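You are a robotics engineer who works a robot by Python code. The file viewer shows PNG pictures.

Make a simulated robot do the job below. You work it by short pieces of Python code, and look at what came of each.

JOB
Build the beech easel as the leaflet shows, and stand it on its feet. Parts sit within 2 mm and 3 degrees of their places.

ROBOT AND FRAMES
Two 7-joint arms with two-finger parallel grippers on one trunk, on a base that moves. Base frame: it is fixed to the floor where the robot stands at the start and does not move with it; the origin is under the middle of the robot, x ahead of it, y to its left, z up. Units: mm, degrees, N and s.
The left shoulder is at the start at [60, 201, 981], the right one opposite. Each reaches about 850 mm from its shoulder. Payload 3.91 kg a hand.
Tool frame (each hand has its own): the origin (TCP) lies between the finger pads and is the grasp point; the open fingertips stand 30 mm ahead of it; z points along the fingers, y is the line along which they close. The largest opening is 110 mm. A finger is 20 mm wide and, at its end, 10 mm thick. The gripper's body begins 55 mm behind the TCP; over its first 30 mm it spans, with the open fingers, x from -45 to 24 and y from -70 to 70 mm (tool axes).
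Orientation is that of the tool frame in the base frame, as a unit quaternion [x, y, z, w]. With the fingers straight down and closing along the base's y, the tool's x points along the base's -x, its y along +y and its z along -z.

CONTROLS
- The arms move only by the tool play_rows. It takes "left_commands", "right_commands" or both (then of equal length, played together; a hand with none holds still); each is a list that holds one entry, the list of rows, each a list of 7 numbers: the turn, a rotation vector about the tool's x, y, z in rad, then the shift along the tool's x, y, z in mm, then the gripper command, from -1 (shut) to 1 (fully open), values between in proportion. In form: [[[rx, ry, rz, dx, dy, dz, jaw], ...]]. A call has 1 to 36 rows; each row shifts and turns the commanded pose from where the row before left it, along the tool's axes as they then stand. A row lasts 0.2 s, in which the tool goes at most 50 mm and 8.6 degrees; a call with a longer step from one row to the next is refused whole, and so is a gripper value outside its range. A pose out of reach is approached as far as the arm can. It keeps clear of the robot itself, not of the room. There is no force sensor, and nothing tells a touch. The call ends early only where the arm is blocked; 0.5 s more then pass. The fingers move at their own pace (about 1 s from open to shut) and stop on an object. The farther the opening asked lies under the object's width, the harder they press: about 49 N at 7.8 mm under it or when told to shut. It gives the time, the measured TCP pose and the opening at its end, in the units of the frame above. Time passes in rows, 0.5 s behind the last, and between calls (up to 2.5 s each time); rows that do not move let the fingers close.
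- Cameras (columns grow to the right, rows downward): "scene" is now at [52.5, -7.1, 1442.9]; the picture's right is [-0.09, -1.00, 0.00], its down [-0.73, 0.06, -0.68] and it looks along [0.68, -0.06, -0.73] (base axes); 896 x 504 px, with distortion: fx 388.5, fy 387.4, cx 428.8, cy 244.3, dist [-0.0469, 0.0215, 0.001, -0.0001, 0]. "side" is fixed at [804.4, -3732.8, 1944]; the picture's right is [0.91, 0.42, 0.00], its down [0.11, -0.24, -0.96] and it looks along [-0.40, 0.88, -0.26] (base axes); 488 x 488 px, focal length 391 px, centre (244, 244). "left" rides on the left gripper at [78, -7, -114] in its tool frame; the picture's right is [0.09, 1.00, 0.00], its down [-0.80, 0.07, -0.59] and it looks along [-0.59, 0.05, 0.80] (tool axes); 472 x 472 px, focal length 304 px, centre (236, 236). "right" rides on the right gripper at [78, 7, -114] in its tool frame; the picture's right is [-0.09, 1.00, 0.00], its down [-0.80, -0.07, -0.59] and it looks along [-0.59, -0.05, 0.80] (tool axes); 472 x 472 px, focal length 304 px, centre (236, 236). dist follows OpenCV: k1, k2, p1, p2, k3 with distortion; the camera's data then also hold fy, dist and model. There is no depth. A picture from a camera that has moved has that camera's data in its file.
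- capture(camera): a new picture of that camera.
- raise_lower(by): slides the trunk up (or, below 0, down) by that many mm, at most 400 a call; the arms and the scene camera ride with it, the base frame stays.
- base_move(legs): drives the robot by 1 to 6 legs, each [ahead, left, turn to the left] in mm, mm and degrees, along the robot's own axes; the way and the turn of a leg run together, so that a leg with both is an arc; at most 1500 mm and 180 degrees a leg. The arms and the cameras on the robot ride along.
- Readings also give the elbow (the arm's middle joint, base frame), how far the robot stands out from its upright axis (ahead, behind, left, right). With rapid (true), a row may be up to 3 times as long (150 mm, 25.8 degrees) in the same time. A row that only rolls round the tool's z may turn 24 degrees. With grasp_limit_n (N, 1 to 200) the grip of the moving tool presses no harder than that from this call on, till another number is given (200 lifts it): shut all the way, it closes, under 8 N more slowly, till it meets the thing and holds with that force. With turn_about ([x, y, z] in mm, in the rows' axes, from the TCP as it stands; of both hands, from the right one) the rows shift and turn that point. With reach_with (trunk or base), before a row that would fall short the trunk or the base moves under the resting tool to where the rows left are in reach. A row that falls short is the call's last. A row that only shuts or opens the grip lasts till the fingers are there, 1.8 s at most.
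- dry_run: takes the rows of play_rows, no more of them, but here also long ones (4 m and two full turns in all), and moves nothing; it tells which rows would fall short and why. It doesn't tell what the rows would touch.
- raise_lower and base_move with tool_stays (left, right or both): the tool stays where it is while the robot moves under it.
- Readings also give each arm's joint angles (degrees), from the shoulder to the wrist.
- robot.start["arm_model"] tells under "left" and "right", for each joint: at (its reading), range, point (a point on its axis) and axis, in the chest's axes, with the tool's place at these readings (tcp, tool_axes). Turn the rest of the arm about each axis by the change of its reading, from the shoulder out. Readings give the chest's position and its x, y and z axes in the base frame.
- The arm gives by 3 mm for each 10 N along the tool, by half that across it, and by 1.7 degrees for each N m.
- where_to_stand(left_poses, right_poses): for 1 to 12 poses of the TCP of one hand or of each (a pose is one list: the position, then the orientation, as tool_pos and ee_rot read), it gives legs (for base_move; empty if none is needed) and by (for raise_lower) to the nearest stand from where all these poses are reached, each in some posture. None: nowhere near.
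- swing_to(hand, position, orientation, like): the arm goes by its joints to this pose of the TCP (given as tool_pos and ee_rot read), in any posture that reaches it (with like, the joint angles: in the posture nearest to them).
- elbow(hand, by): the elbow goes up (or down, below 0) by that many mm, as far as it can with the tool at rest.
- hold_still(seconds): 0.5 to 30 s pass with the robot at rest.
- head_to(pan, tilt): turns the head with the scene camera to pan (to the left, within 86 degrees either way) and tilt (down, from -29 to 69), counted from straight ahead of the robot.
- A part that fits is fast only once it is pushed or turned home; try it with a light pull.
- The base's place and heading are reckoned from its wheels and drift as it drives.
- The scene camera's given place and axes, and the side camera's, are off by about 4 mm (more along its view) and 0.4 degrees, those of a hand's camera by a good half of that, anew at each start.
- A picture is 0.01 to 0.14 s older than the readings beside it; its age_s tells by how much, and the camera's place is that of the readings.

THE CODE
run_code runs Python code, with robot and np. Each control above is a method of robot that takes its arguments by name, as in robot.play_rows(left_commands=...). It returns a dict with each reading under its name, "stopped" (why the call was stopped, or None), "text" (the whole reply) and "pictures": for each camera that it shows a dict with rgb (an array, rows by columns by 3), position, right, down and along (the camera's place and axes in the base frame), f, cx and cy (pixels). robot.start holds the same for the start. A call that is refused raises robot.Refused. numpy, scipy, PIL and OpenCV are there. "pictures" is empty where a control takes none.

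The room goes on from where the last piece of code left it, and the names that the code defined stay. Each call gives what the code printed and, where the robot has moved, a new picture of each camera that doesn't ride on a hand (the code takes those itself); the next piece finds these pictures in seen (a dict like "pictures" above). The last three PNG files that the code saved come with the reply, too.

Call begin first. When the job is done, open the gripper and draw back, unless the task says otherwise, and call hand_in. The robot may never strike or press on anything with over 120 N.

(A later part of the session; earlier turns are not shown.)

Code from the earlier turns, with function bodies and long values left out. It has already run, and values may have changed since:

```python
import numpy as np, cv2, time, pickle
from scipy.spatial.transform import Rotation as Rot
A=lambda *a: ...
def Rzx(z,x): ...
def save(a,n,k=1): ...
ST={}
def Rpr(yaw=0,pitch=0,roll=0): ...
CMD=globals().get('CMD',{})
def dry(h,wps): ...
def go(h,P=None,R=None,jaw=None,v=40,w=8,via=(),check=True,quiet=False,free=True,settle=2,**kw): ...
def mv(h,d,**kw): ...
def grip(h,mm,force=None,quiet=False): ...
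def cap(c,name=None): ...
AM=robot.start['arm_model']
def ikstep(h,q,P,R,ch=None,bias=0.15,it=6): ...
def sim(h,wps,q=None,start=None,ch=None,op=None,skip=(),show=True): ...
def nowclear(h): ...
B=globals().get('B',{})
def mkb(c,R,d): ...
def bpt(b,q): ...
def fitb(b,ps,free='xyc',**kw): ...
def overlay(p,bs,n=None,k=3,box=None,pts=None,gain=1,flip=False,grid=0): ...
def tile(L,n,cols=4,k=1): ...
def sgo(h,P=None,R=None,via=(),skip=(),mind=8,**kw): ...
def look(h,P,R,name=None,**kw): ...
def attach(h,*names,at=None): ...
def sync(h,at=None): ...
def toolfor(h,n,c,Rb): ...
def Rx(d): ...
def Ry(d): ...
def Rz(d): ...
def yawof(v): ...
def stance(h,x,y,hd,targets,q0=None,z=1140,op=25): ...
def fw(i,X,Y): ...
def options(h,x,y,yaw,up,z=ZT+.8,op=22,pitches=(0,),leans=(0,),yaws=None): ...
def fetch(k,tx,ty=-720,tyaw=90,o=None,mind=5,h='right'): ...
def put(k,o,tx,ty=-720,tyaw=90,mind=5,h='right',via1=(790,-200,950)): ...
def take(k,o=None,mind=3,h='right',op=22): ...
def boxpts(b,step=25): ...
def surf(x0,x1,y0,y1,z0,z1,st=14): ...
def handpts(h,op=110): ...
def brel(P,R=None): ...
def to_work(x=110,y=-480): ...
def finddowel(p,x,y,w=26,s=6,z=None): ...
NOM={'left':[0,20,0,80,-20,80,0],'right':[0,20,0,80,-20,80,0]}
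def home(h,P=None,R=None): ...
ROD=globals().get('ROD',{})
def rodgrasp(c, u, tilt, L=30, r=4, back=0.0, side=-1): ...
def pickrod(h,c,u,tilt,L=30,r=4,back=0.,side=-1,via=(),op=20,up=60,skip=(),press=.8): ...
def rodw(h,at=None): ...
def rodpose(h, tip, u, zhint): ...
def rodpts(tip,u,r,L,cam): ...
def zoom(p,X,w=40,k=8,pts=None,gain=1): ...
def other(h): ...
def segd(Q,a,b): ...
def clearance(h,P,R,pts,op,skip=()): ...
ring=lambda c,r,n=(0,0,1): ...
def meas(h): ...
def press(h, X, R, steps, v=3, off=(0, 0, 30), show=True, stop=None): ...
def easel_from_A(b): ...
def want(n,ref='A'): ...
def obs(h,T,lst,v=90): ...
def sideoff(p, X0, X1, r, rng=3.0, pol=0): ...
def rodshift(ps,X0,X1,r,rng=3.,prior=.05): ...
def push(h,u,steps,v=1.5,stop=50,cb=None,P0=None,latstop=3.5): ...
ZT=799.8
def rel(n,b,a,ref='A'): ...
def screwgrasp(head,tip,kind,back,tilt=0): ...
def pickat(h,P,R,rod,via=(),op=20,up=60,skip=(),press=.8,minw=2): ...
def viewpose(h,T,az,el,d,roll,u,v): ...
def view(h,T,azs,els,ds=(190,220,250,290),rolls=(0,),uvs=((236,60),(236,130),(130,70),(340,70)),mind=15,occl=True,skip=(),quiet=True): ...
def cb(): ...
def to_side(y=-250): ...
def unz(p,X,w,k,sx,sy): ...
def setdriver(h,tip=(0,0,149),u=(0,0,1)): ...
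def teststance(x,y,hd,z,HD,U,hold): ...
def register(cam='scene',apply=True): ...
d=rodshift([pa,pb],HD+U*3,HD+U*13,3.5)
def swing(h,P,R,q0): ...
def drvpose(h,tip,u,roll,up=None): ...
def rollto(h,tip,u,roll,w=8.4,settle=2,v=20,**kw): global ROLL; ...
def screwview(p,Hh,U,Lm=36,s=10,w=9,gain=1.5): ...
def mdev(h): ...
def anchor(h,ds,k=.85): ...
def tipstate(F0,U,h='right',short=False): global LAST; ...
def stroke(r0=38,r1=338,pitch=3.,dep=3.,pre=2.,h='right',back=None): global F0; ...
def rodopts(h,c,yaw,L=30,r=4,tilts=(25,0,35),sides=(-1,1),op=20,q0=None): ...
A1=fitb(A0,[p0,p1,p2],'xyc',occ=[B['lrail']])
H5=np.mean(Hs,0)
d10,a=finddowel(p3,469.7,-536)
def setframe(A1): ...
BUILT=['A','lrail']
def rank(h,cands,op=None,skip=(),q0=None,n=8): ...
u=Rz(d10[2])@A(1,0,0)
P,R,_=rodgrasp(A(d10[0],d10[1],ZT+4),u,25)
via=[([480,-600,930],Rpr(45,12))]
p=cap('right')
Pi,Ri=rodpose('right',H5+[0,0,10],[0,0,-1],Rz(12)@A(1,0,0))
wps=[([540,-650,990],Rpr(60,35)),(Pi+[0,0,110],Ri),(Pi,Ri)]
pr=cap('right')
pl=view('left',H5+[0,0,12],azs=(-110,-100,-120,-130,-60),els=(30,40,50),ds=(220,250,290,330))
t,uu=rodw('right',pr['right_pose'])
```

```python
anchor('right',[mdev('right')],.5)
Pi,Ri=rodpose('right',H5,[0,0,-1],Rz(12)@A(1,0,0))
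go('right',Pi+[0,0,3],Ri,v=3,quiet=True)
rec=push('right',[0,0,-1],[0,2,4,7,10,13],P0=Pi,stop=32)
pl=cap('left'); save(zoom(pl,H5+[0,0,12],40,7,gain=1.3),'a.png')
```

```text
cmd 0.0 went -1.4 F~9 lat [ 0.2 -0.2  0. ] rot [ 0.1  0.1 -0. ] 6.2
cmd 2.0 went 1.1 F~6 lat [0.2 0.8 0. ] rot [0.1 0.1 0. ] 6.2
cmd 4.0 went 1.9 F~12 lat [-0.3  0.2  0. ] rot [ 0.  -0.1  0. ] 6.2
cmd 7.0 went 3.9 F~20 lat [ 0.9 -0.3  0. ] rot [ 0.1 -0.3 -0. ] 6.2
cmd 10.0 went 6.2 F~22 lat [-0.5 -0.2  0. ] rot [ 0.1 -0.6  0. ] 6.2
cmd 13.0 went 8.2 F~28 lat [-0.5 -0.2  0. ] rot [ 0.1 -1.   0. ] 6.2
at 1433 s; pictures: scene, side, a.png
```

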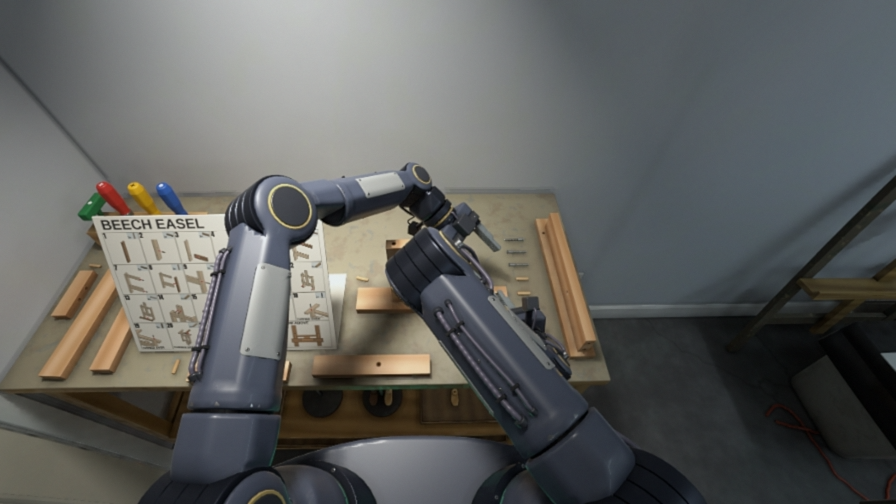

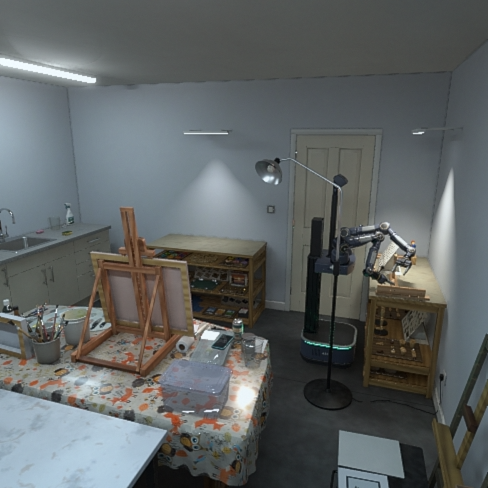

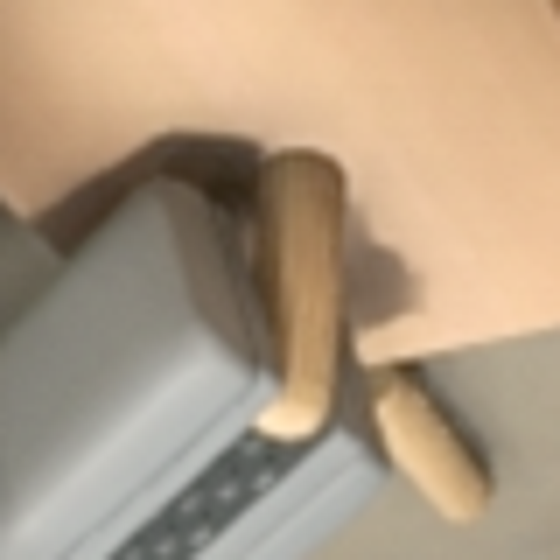

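```python
go('right',Pi-[0,0,8],Ri,v=3,free=False,quiet=True); grip('right',25)
P,R=CMD['right']; go('right',P-R[:,2]*25+[0,0,25],R,v=15,quiet=True)
Rp=Rpr(10,0)
sgo('right',H5+[0,0,22+30+25],Rp,via=[(P-R[:,2]*30+[0,0,110],R),(H5+[-30,-20,160],Rpr(-80,20))],jaw=0,mind=8)
print(ST['right_joint angles'])
```

```text
right opening 25.2 dev [-1.  -0.5  1.1] [ 0.1  0.2 -0. ]
Traceback (most recent call last):
  File "code132", line 4, in <module>
    sgo('right',H5+[0,0,22+30+25],Rp,via=[(P-R[:,2]*30+[0,0,110],R),(H5+[-30,-20,160],Rpr(-80,20))],jaw=0,mind=8)
    ~~~^^^^^^^^^^^^^^^^^^^^^^^^^^^^^^^^^^^^^^^^^^^^^^^^^^^^^^^^^^^^^^^^^^^^^^^^^^^^^^^^^^^^^^^^^^^^^^^^^^^^^^^^^^
RuntimeError: too near {'ohand': (-2, 'hand')}
at 1437 s; pictures: scene, side
```

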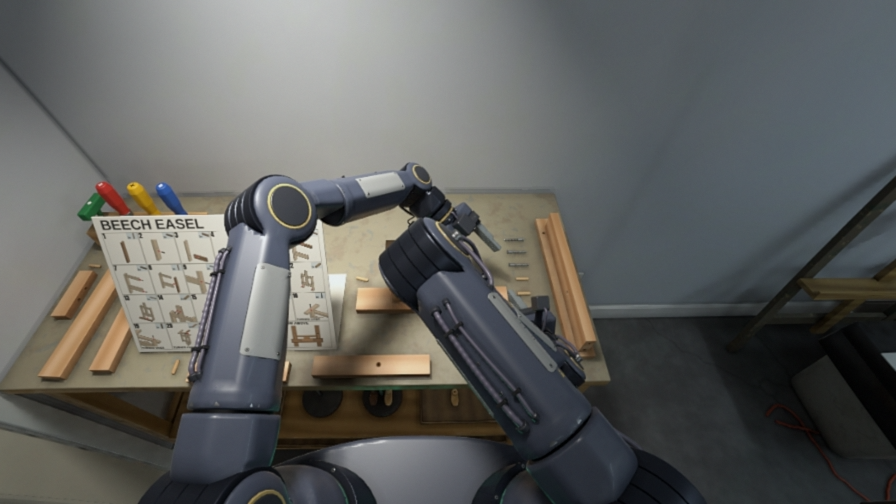

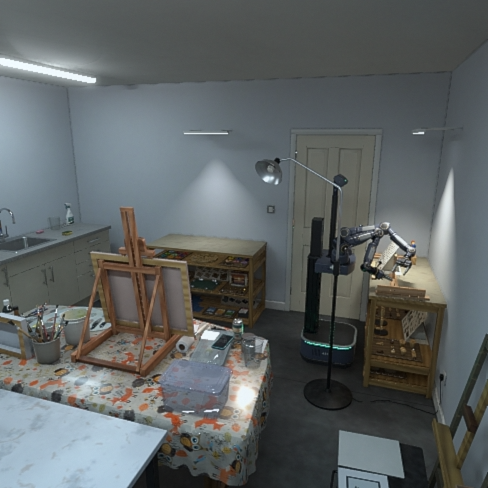

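```python
def park(h,z=1130,mind=8,dx=0):
    P,R=CMD[h]
    if P[2]<z-1: sgo(h,[P[0]+dx,P[1],z],R,quiet=True,mind=min(mind,min([v[0] for v in nowclear(h).values()]+[99])-1))
    home(h,*brel([330,220 if h=='left' else -220,1200],Rpr(0,10)))
print(CMD['left'])
P,R=CMD['left']; sgo('left',[640,-470,1180],Rpr(-50,20),via=[(P+[0,0,120],R)],mind=8)
park('left'); park('right',z=1080)
Rp=Rpr(10,0)
sgo('right',H5+[0,0,22+30+15],Rp,via=[(H5+[0,0,200],Rp)],jaw=0)
rec=press('right',H5+[0,0,22],Rp,[-3,0,4,8,11,14,16,18],stop=48)
go('right',H5+[0,0,100],Rp,v=15)
```

```text
(array([ 631.866, -602.28 ,  936.767]), array([[ 0.299,  0.86 , -0.413],
       [ 0.513, -0.51 , -0.69 ],
       [-0.804, -0.006, -0.594]]))
left at [ 639.5 -468.3 1179.6] err [-0.5  1.7 -0.4] rot [ 0.2 -0.3  0.3] open 84.4 elb [ 319. -274. 1434.] 
left home None [-11.7, -9.9, 6.1, 113.2, -21.8, 74.0, 21.7]
right home None [-11.5, -10.1, 4.9, 113.2, -21.9, 73.5, 20.1]
right at [ 598.3 -644.3  887.1] err [-3.   0.2  0.3] rot [-0.   0.2  0. ] open 0.0 elb [ 428. -739. 1337.] 
cmd -3.0 went -2.8 F~-1 lat [-1.1 -0. ]
cmd 0.0 went -0.5 F~2 lat [-1.9 -0.5]
cmd 4.0 went -0.4 F~15 lat [-1.7 -0.6]
cmd 8.0 went 1.0 F~23 lat [-1.8  0.1]
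cmd 11.0 went 2.2 F~29 lat [-1.3 -1. ]
cmd 14.0 went 3.7 F~34 lat [-1.9 -0.9]
cmd 16.0 went 4.1 F~40 lat [-1.9 -0.9]
cmd 18.0 went 4.1 F~46 lat [-1.9 -0.9]
right at [ 602.1 -646.   920.2] err [ 0.8 -1.5  0.4] rot [0.  0.  0.1] open 0.0 elb [ 409. -742. 1352.]
at 1460 s; pictures: scene, side
```

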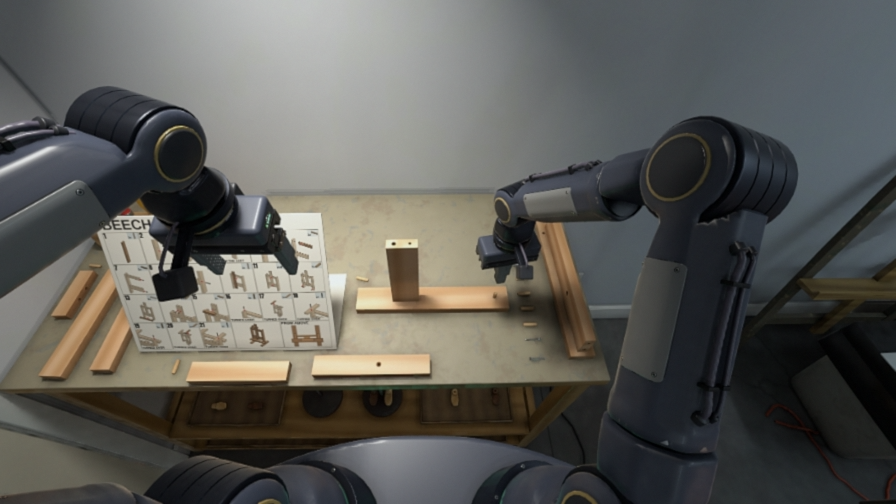

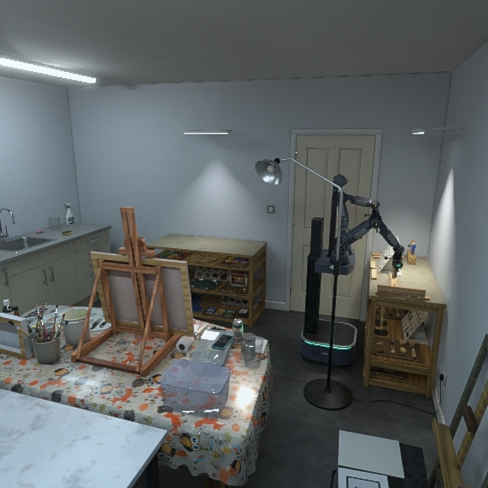

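```python
park('right'); print(B['urail'])
p1=look('left',[455,-130,990],Rpr(60,0),jaw=60); p2=look('left',[440,-60,960],Rpr(90,0)); p3=look('left',[450,-170,960],Rpr(-60,0),via=[([450,-120,990],Rpr(15,0))])
b=fitb(B['urail'],[p1,p2,p3],'xyc',rngs=(12,7,4,2)); b=fitb(b,[p1,p2,p3],'xyzcLWT',rngs=(3,2),prior=[.05,.05,1,.05,.05,.05,.5])
tile([overlay(p,[b],k=2) for p in(p1,p2,p3)],'a.png',2)
```

```text
right home None [-11.9, -9.9, 4.6, 113.1, -22.1, 73.7, 20.1]
{'c': array([ 441., -110.,  808.]), 'R': array([[ 0., -1.,  0.],
       [ 1.,  0.,  0.],
       [ 0.,  0.,  1.]]), 'd': array([198.,  40.,  18.])}
fit xyc [ 0.14 -0.32 -0.4 ] n 192 inl 0.94 c [ 441.1 -110.3  808. ] d [198.  40.  18.] ax [0.007 1.    0.   ]
fit xyzcLWT [ 0.06  0.36 -0.19 -0.01  1.12 -0.15 -0.39] n 191 inl 0.95 c [ 441.2 -110.   807.8] d [199.1  39.8  17.6] ax [0.007 1.    0.   ]
at 1473 s; pictures: scene, side, a.png
```

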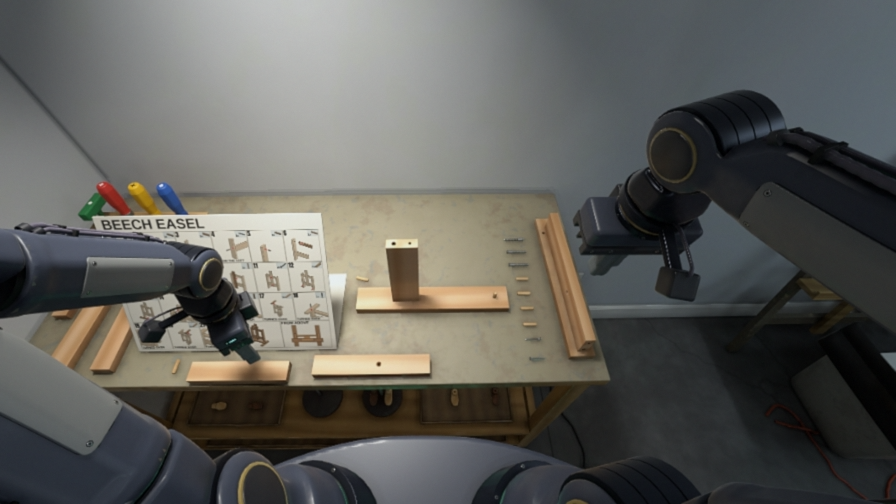

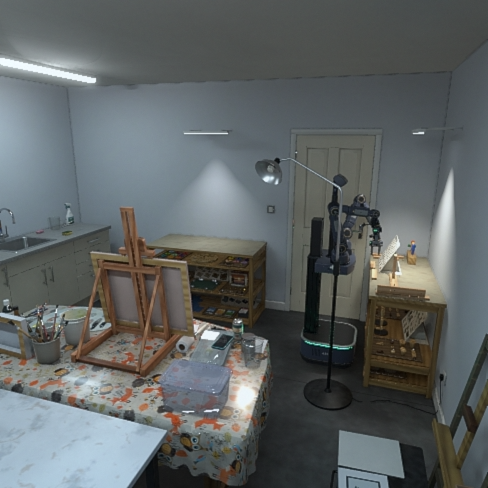

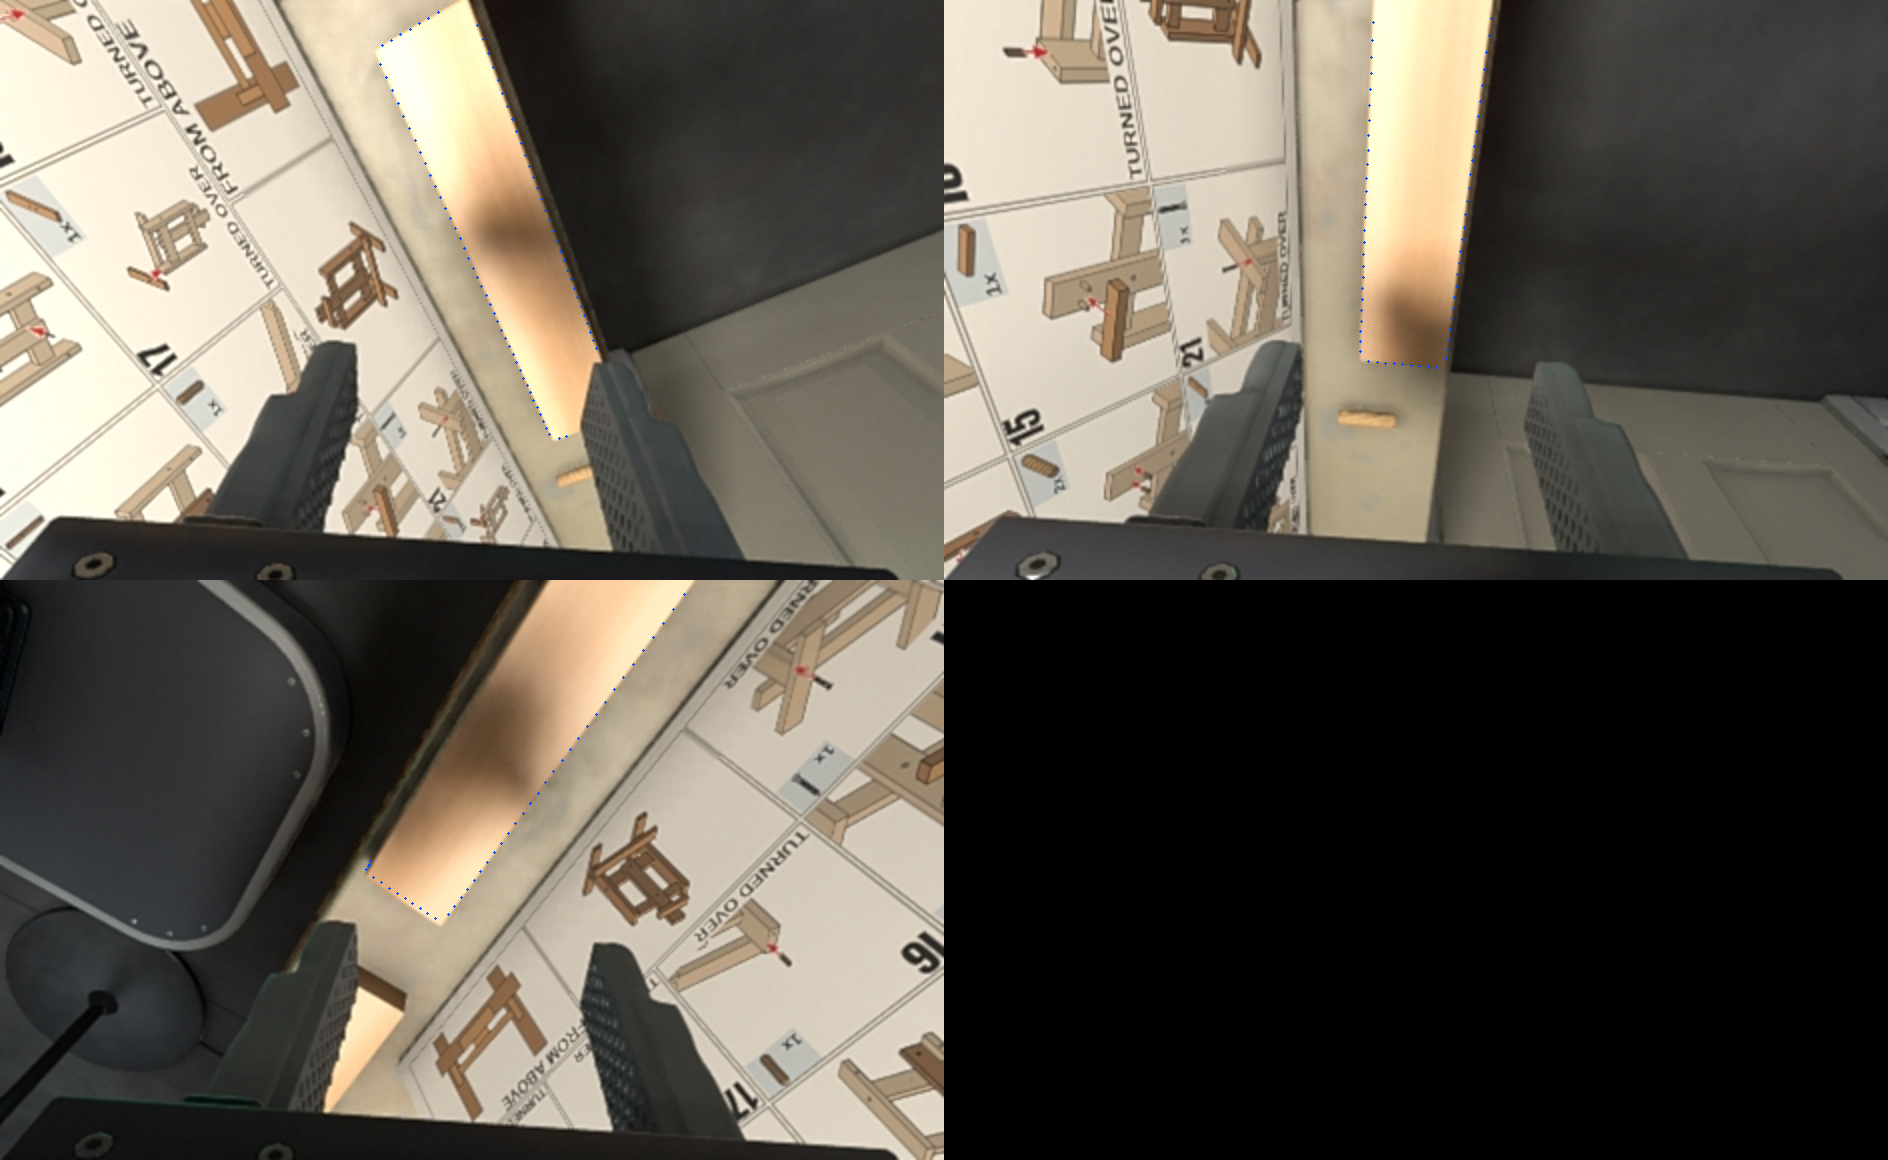

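```python
ur=mkb([b['c'][0],b['c'][1],ZT+9],b['R'],[198.8,40,18]); B['urail']=ur
def railgrasp(b,e,t,along=0):
    d=b['R'][:,0]*e; t=np.radians(t); z=np.sin(t)*d-np.cos(t)*A(0,0,1); x=np.cos(t)*d+np.sin(t)*A(0,0,1); R=Rzx(z,x)
    P=b['c']+d*along; P=P-z*((ZT+2.5+30*np.cos(t)+10*np.sin(t)-P[2])/np.cos(t))
    return P,R
rank('left',[((e,t),*railgrasp(ur,e,t)) for e in(1,-1) for t in(25,35,45)],op=54,skip=['table','urail'])
rank('left',[((y,p),A(595,-644,940),Rpr(y,p)) for y in(-0.7,) for p in(45,55,65)],op=40)
```

```text
left (1, 25) 0.0 {'rib2': (7, 'hand'), 'leaflet': (7, 'hand'), 'f1': (86, 'hand')} [19, 47, -4, 125, -104, 40, -9] [410, -130, 1320]
left (1, 35) 0.0 {'leaflet': (3, 'hand'), 'rib2': (4, 'hand'), 'f1': (71, 'hand')} [14, 53, -3, 125, -105, 52, -1] [437, -152, 1298]
left (1, 45) 0.0 {'leaflet': (-4, 'hand'), 'rib2': (4, 'hand'), 'f1': (50, 'hand')} [10, 60, -2, 123, -103, 64, 5] [463, -178, 1270]
left (-1, 25) 0.0 {'leaflet': (7, 'hand'), 'rib1': (36, 'hand'), 'rib2': (91, 'hand')} [44, 42, -5, 105, 12, 37, 33] [340, -47, 1312]
left (-1, 35) 0.0 {'leaflet': (2, 'hand'), 'rib1': (18, 'hand'), 'rib2': (116, 'hand')} [49, 46, -4, 98, 17, 49, 26] [337, -29, 1290]
left (-1, 45) 0.0 {'leaflet': (-3, 'hand'), 'rib1': (20, 'hand'), 'rib2': (125, 'hand')} [53, 51, -3, 91, 20, 61, 23] [337, -13, 1261]
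left (-0.7, 45) 0.0 {'ohand': (37, 'fore'), 'A': (92, 'hand'), 'lrail': (100, 'hand')} [-51, 69, -4, 90, -89, 41, 123] [366, -470, 1331]
left (-0.7, 55) 0.0 {'ohand': (40, 'fore'), 'A': (95, 'hand'), 'lrail': (101, 'hand')} [-53, 72, -4, 92, -103, 49, 138] [362, -484, 1319]
left (-0.7, 65) 0.0 {'ohand': (48, 'fore'), 'table': (91, 'hand'), 'A': (98, 'hand')} [-52, 75, -2, 93, -114, 60, 148] [368, -495, 1299]
at 1473 s; pictures: none, as the robot has not moved
```

```python
Pg,Rg=railgrasp(ur,-1,25)
via=[([440,-110,1000],Rpr(15,0)),([436,-100,980],Rpr(90,0))]
sim('left',via+[(Pg+[0,0,60],Rg)])
sgo('left',Pg+[0,0,45],Rg,via=via,jaw=54); print(ST['left_joint angles'])
p=cap('left'); ur2=fitb(ur,[p],'xc',rngs=(4,2)); overlay(p,[ur2],'a.png',2)
Pg,Rg=railgrasp(ur2,-1,25)
sgo('left',Pg,Rg,v=12,skip=['table','urail'],mind=4)
grip('left',0); B['urail']=ur2; attach('left','urail')
go('left',Pg+[-5,0,150],Rg,v=20); sync('left')
```

```text
left ikerr 0.0 q [ 42.  32.  -5. 108.   9.  43.  37.] elb [ 312.  -69. 1357.] {'leaflet': (34, 'hand'), 'rib1': (59, 'hand'), 'urail': (46, 'hand')}
left at [440.6 -98.5 878.6] err [-0.7 -0.2 -0.1] rot [ 0.2 -0.2  0.1] open 53.4 elb [ 313.  -59. 1349.] 
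[44.7, 34.4, -2.7, 108.0, 8.2, 41.0, 37.7]
fit xc [-0.18 -0.03] n 60 inl 0.98 c [ 441.  -110.   808.8] d [198.8  40.   18. ] ax [0.008 1.    0.   ]
left at [442.7 -98.3 834.2] err [1.6 0.  0.5] rot [-0.1 -0.2  0.3] open 53.4 elb [ 334.  -42. 1313.] 
left opening 39.3 dev [1.1 0.4 0.6] [ 0.  -0.  -0.2]
left at [435.6 -97.9 983.2] err [-0.5  0.4 -0.5] rot [-0.1  0.  -0.2] open 39.3 elb [ 262. -107. 1405.]
at 1483 s; pictures: scene, side, a.png
```

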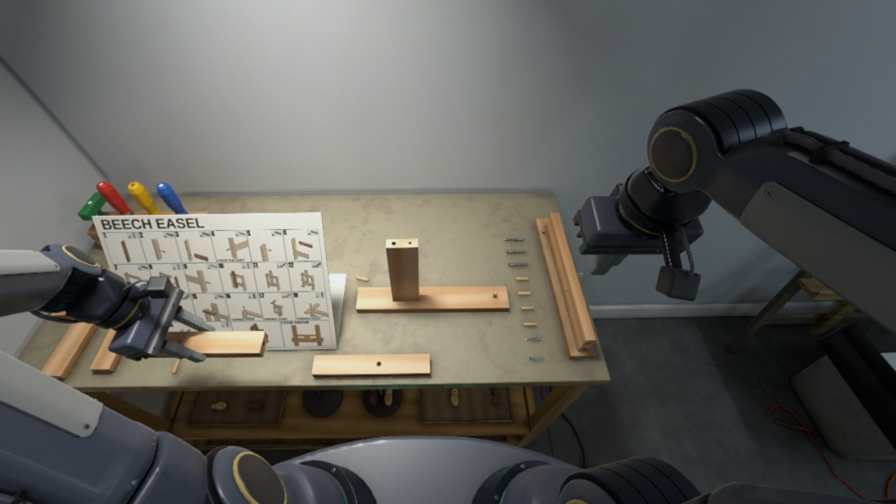

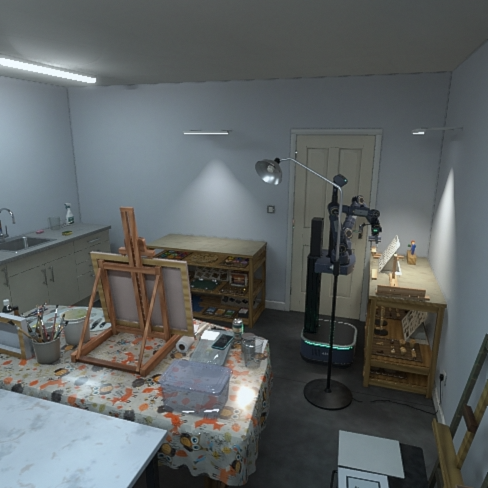

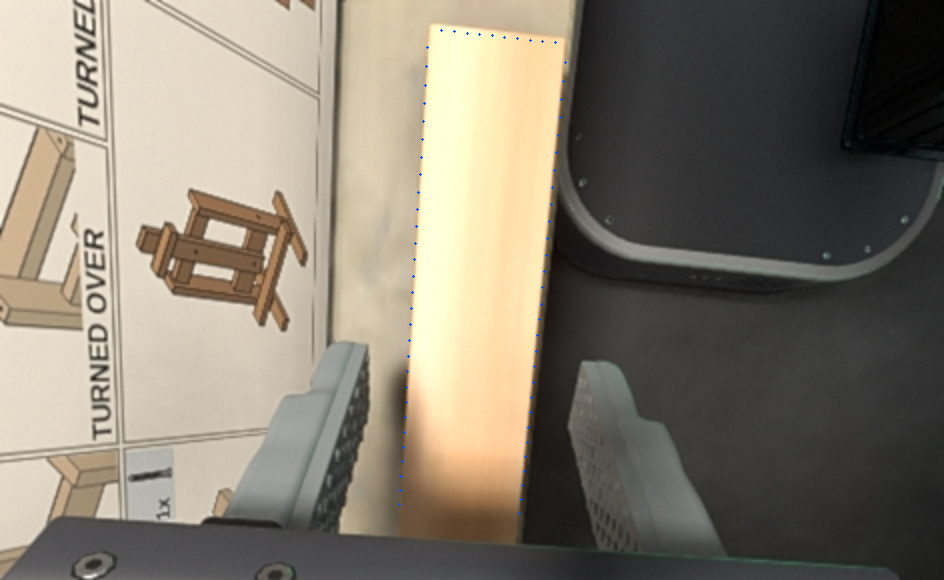

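```python
yawA=yawof(B['A']['R'][:,0])+90
Rur=Rz(yawA)@np.array([[0,0,1],[0,1,0],[-1,0,0]],float).T
Pf,Rf=toolfor('left','urail',H5+[0,0,99.4],Rur); print(Pf,Rf.round(2))
sgo('right',[520,-850,1200],Rpr(0,10),quiet=True)
R0=CMD['left'][1]; Rm=Rot.from_rotvec(Rot.from_matrix(Rf@R0.T).as_rotvec()/2).as_matrix()@R0
via=[([440,-130,1080],R0),([490,-330,1170],Rm),([560,-560,1170],Rf),(Pf+[0,0,200],Rf)]
sim('left',via+[(Pf+[0,0,58],Rf)]); print(dry('left',via+[(Pf+[0,0,58],Rf)])['text'][:200])
sgo('left',Pf+[0,0,58],Rf,via=via,v=35); sync('left'); print(ST['left_joint angles'],nowclear('left'))
```

```text
[ 576.272 -644.564  930.798] [[-0.42  0.01  0.91]
 [ 0.    1.   -0.01]
 [-0.91 -0.   -0.42]]
left ikerr 0.0 q [ -51.   68.    5.   97. -112.   65.  142.] elb [ 367. -466. 1332.] {'A': (58, 'held'), 'lrail': (56, 'held')}
every row is in reach
left at [ 577.2 -645.4  990. ] err [ 0.9 -0.8  1.2] rot [-0.1 -0.   0. ] open 39.3 elb [ 433. -418. 1290.] 
[-34.3, 72.1, 25.8, 98.0, -123.1, 80.3, 133.9] {'table': (79, 'held'), 'A': (59, 'held')}
at 1491 s; pictures: scene, side
```

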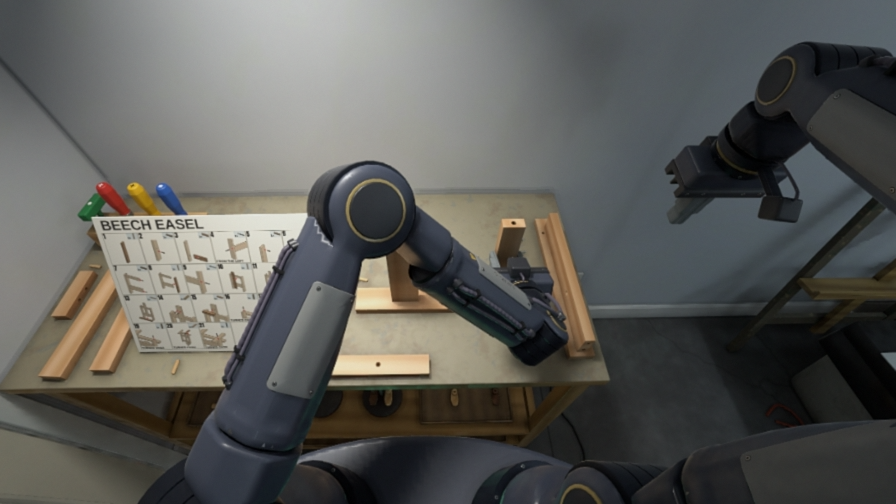

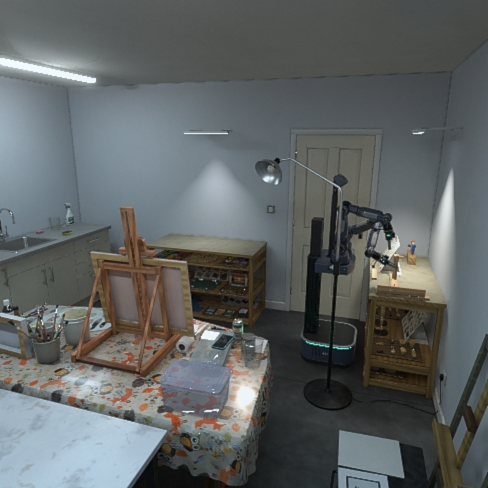

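```python
pa=view('right',H5+[0,0,75],azs=(135,125,145),els=(25,35,45),ds=(230,260,300),uvs=((236,110),(236,150)),skip=('urail',))
pb=view('right',H5+[0,0,75],azs=(85,75,95),els=(20,30,40),ds=(230,260,300),uvs=((236,110),(236,150)),skip=('urail',))
pl=cap('left')
u1=fitb(B['urail'],[pa,pb,pl],'xyzabc',rngs=(7,4,2)); u2=fitb(u1,[pa,pb],'xyzabcWT',rngs=(3,2)); print(u2['R'].round(4))
A2=fitb(B['A'],[pa,pb],'xyzc',rngs=(5,3,2),occ=[B['lrail'],u1])
tile([overlay(p,[u2,A2,B['lrail']],k=2) for p in(pa,pb,pl)],'a.png',2)
```

```text
view right d 230 az 125 el 25 roll 0 (236, 110) {'urail': (20, 'hand'), 'ohand': (19, 'hand')}
view right d 230 az 85 el 20 roll 0 (236, 110) {'ohand': (15, 'hand')}
fit xyzabc [ 2.92 -0.8  -2.71  0.27  2.08  1.31] n 126 inl 0.65 c [ 604.5 -645.4  975. ] d [198.8  40.   18. ] ax [ 0.036 -0.004  0.999]
fit xyzabcWT [-3.49  2.33  0.84 -0.82 -2.28 -0.85 -0.74  1.52] n 87 inl 0.95 c [ 601.  -643.   975.8] d [198.8  39.3  19.5] ax [-0.004  0.01   1.   ]
[[-0.004  0.004 -1.   ]
 [ 0.01   1.     0.004]
 [ 1.    -0.01  -0.004]]
fit xyzc [-0.42 -0.54 -0.    0.15] n 140 inl 0.95 c [ 602.5 -505.1  809.8] d [339.4  56.   20. ] ax [-0.009 -1.     0.   ]
at 1498 s; pictures: scene, side, a.png
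```

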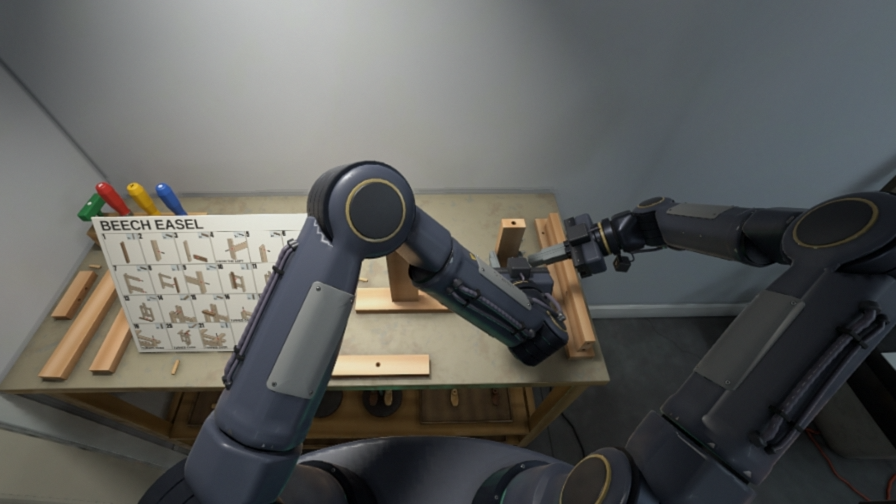

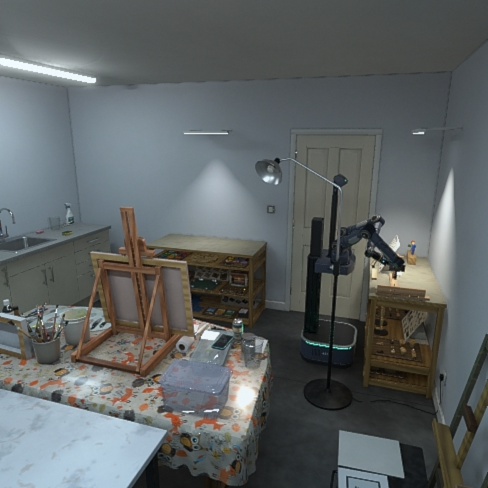

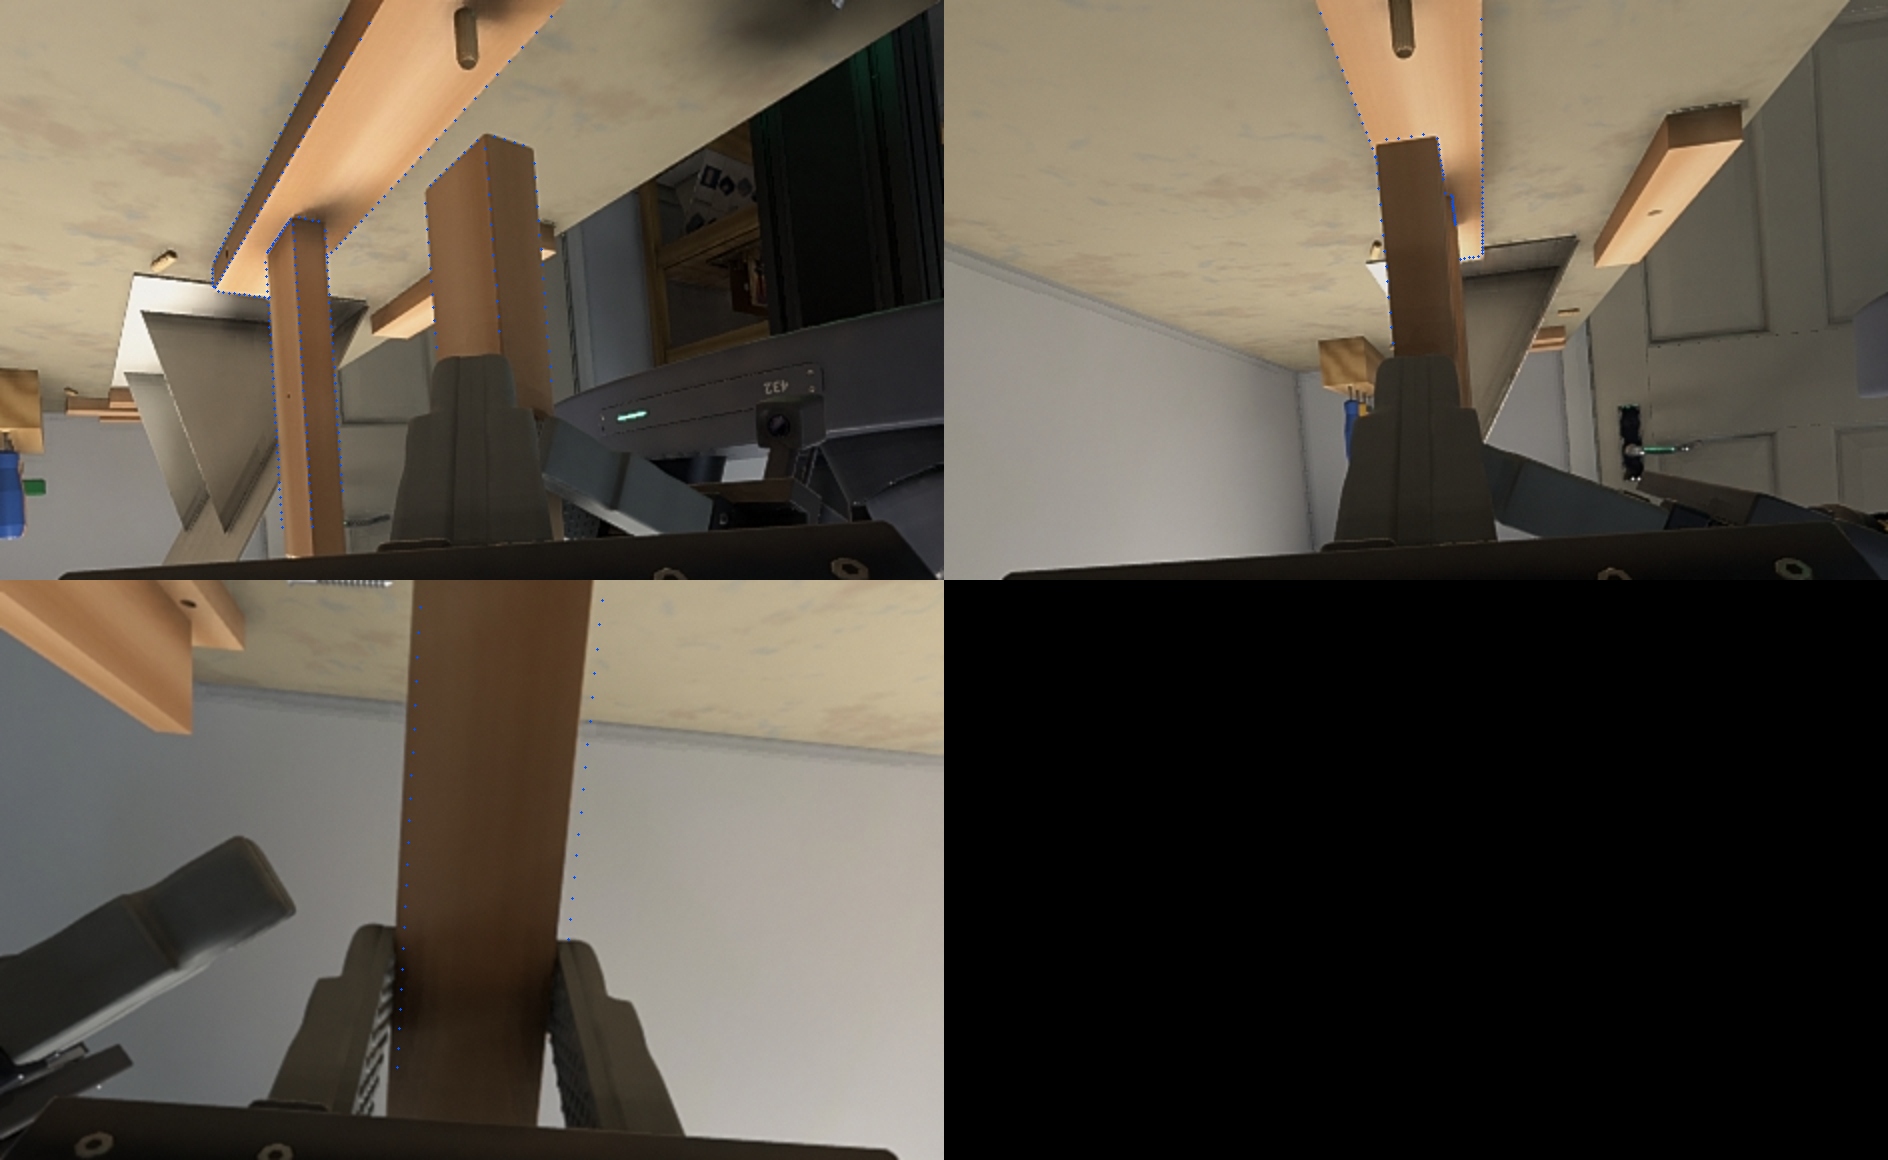

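```python
P,R=CMD['right']; go('right',P-R[:,2]*30,R,quiet=True); grip('right',110)
B['urail']=mkb(B['urail']['c']+[0,0,0],B['urail']['R'],[198.8,39.5,19.4]); attach('left','urail')
sgo('left',Pf+[0,0,24],Rf,v=10,mind=5); sync('left')
pb=view('right',H5+[0,0,30],azs=(88,80,96),els=(20,30,40),ds=(210,230,260,300),uvs=((236,50),(236,90)),skip=('urail',),mind=12)
pa=view('right',H5+[0,0,30],azs=(140,130,150),els=(25,35,45),ds=(210,230,260,300),uvs=((236,50),(236,90)),skip=('urail',),mind=12)
u2=fitb(B['urail'],[pa,pb],'xyzabc',rngs=(6,3,2)); print(u2['R'].round(4))
d=rodshift([pa,pb],H5+[0,0,3],H5+[0,0,15],4)
print('rail end',bpt(u2,[-99.4,0,0]),'dowel',H5+d)
tile([overlay(p,[u2,B['A'],B['lrail']],k=2) for p in(pa,pb)]+[zoom(p,H5+[0,0,20],45,6,pts=np.vstack([rodpts(H5+d+[0,0,18],A(0,0,1),4,18,p),bpt(u2,[-99.4,0,0])]),gain=1.4) for p in (pa,pb)],'a.png',2)
```

```text
right opening 109.8 dev [ 0.1 -0.3 -0.3] [-0.  -0.1  0. ]
Traceback (most recent call last):
  File "code139", line 3, in <module>
    sgo('left',Pf+[0,0,24],Rf,v=10,mind=5); sync('left')
    ~~~^^^^^^^^^^^^^^^^^^^^^^^^^^^^^^^^^^^
RuntimeError: too near {'ohand': (4, 'hand')}
at 1501 s; pictures: scene, side
```

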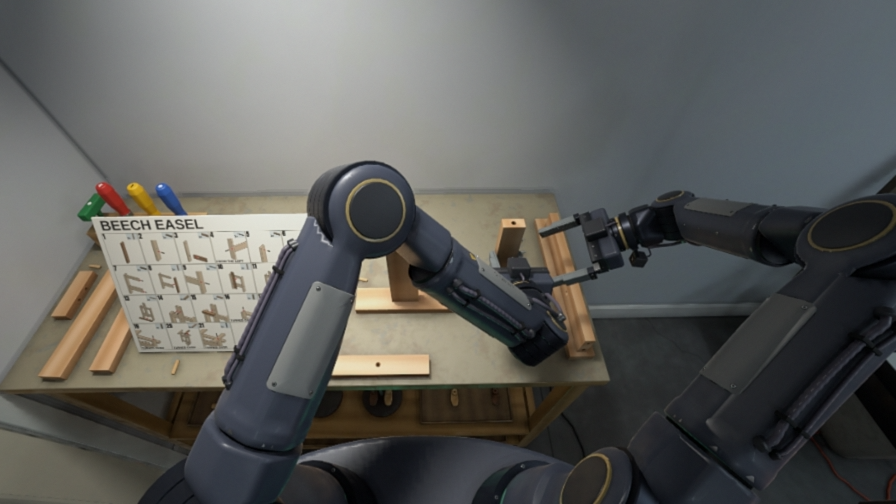

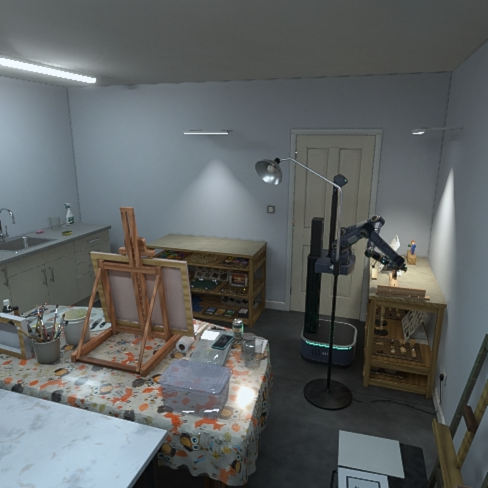

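```python
mv('right',[25,-35,0],quiet=True)
sgo('left',Pf+[0,0,24],Rf,v=10,mind=5); sync('left')
pb=view('right',H5+[0,0,30],azs=(92,100),els=(20,30,40),ds=(210,230,260,300),uvs=((236,50),(236,90)),skip=('urail',),mind=12)
pa=view('right',H5+[0,0,30],azs=(145,135,155),els=(25,35,45),ds=(210,230,260,300),uvs=((236,50),(236,90)),skip=('urail',),mind=12)
u2=fitb(B['urail'],[pa,pb],'xyzabc',rngs=(6,3,2)); print(u2['R'].round(4))
d=rodshift([pa,pb],H5+[0,0,3],H5+[0,0,15],4)
print('rail end',bpt(u2,[-99.4,0,0]),'dowel',H5+d)
tile([overlay(p,[u2,B['A'],B['lrail']],k=2) for p in(pa,pb)]+[zoom(p,H5+[0,0,20],45,6,pts=np.vstack([rodpts(H5+d+[0,0,18],A(0,0,1),4,18,p),bpt(u2,[-99.4,0,0])]),gain=1.4) for p in (pa,pb)],'a.png',2)
```

```text
left at [ 577.1 -644.5  955.1] err [0.9 0.1 0.3] rot [-0.1 -0.   0. ] open 39.3 elb [ 443. -428. 1270.] 
view right d 210 az 92 el 20 roll 0 (236, 90) {'ohand': (11, 'hand')}
view right d 210 az 135 el 25 roll 0 (236, 90) {'ohand': (13, 'upper')}
fit xyzabc [-1.2   0.84 -0.9   0.    0.06  0.95] n 126 inl 0.96 c [ 600.3 -643.6  942.4] d [198.8  39.5  19.4] ax [0.001 0.    1.   ]
[[ 0.001 -0.005 -1.   ]
 [ 0.     1.    -0.005]
 [ 1.    -0.     0.001]]
rod offs [-0.2, 0.45] -> [-0.48  0.75  0.  ]
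rail end [ 600.233 -643.607  843.046] dowel [ 600.809 -643.704  819.8  ]
at 1507 s; pictures: scene, side, a.png
```

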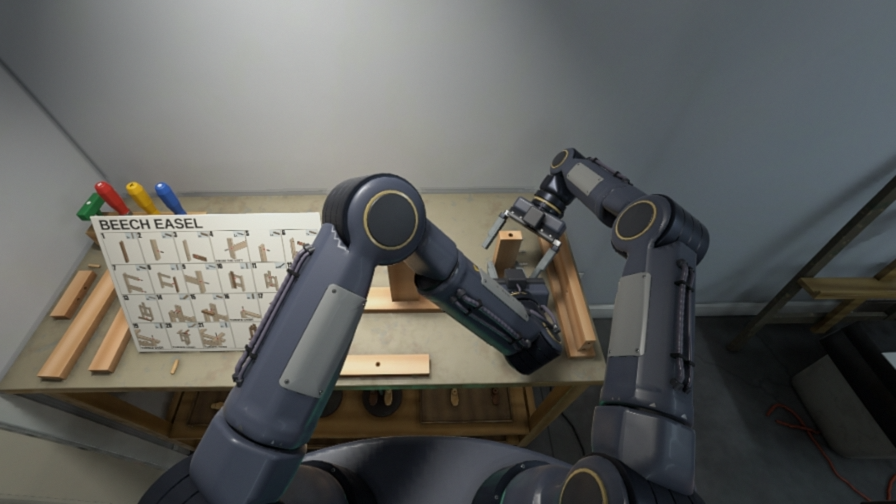

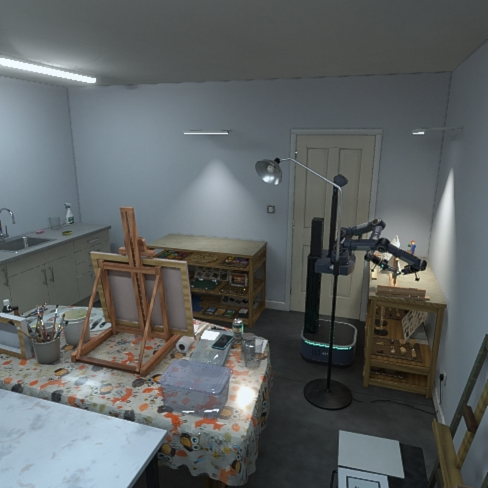

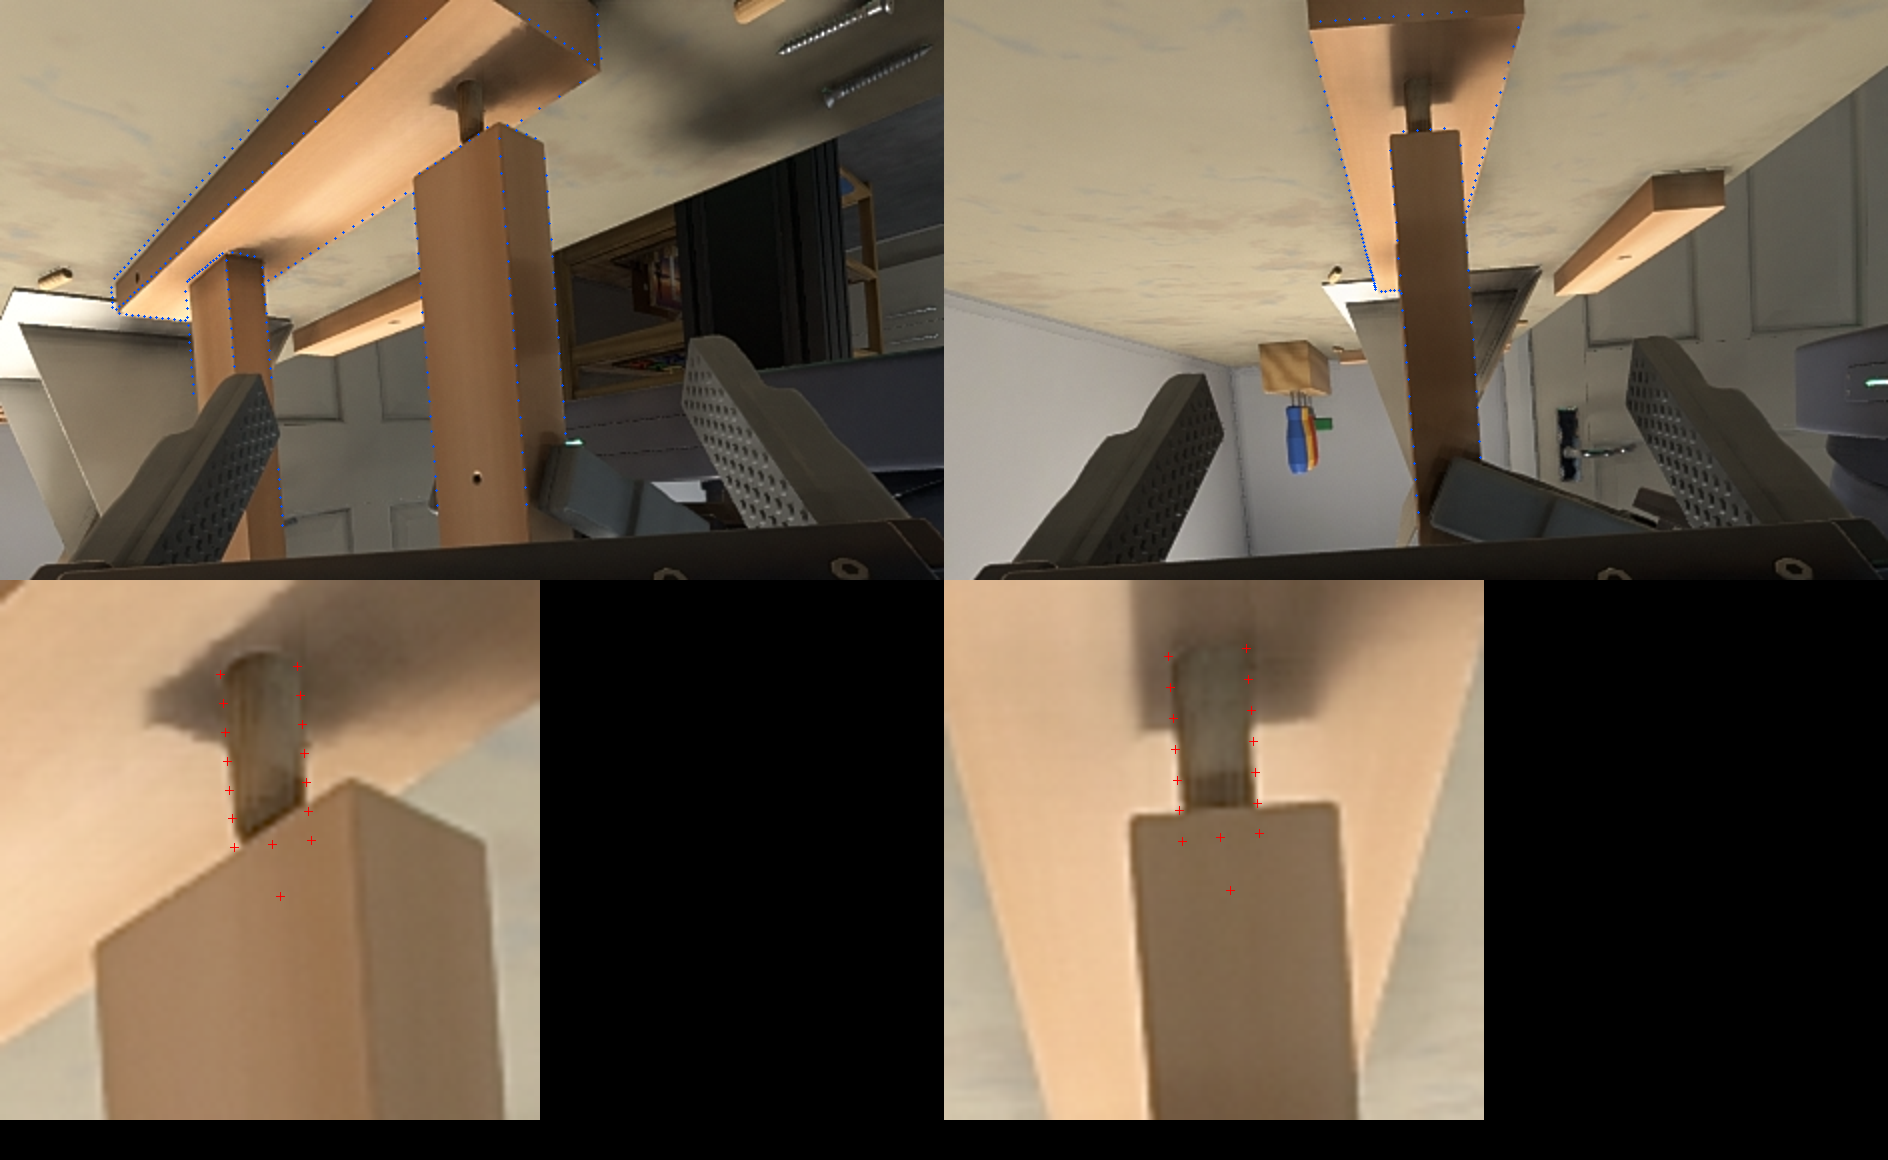

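```python
P,R=CMD['right']; go('right',P-R[:,2]*20,R,quiet=True)
B['urail']=u2; attach('left','urail')
P,R=toolfor('left','urail',u2['c']+[0.55,-0.1,-4.0],Rz(-0.5)@u2['R']); go('left',P,R,v=2,quiet=True)
P0=P-[0,0,1.3]
rec=push('left',[0,0,-1],[0,2,4,7,10,13,16,19,22,24,26,28],P0=P0,stop=52)
pa=cap('right'); save(zoom(pa,H5+[0,0,20],60,6,gain=1.4),'a.png')
```

```text
cmd 0.0 went -0.1 F~0 lat [-0.2 -0.7  0. ] rot [-0.   0.   0.1] 39.3
cmd 2.0 went 1.3 F~4 lat [-0.3 -0.8  0. ] rot [ 0. -0. -0.] 39.3
cmd 4.0 went 2.2 F~10 lat [-0.5 -0.6  0. ] rot [ 0.  -0.1  0.1] 39.3
cmd 7.0 went 3.4 F~21 lat [-0.6 -0.1  0. ] rot [ 0.1 -0.2  0.1] 39.3
cmd 10.0 went 5.9 F~24 lat [-0.9 -0.5  0. ] rot [ 0.2 -0.3  0.1] 39.3
cmd 13.0 went 8.0 F~31 lat [ 0.  -0.2  0. ] rot [ 0.2 -0.2  0.1] 39.3
cmd 16.0 went 8.3 F~45 lat [-1.1 -0.6  0. ] rot [ 0.2 -0.5  0.1] 39.3
cmd 19.0 went 10.5 F~51 lat [-0.4 -0.3  0. ] rot [ 0.1 -0.7  0.2] 39.3
cmd 22.0 went 11.2 F~65 lat [-0.3 -0.3  0. ] rot [ 0.2 -1.   0.2] 39.3
at 1517 s; pictures: scene, side, a.png
```

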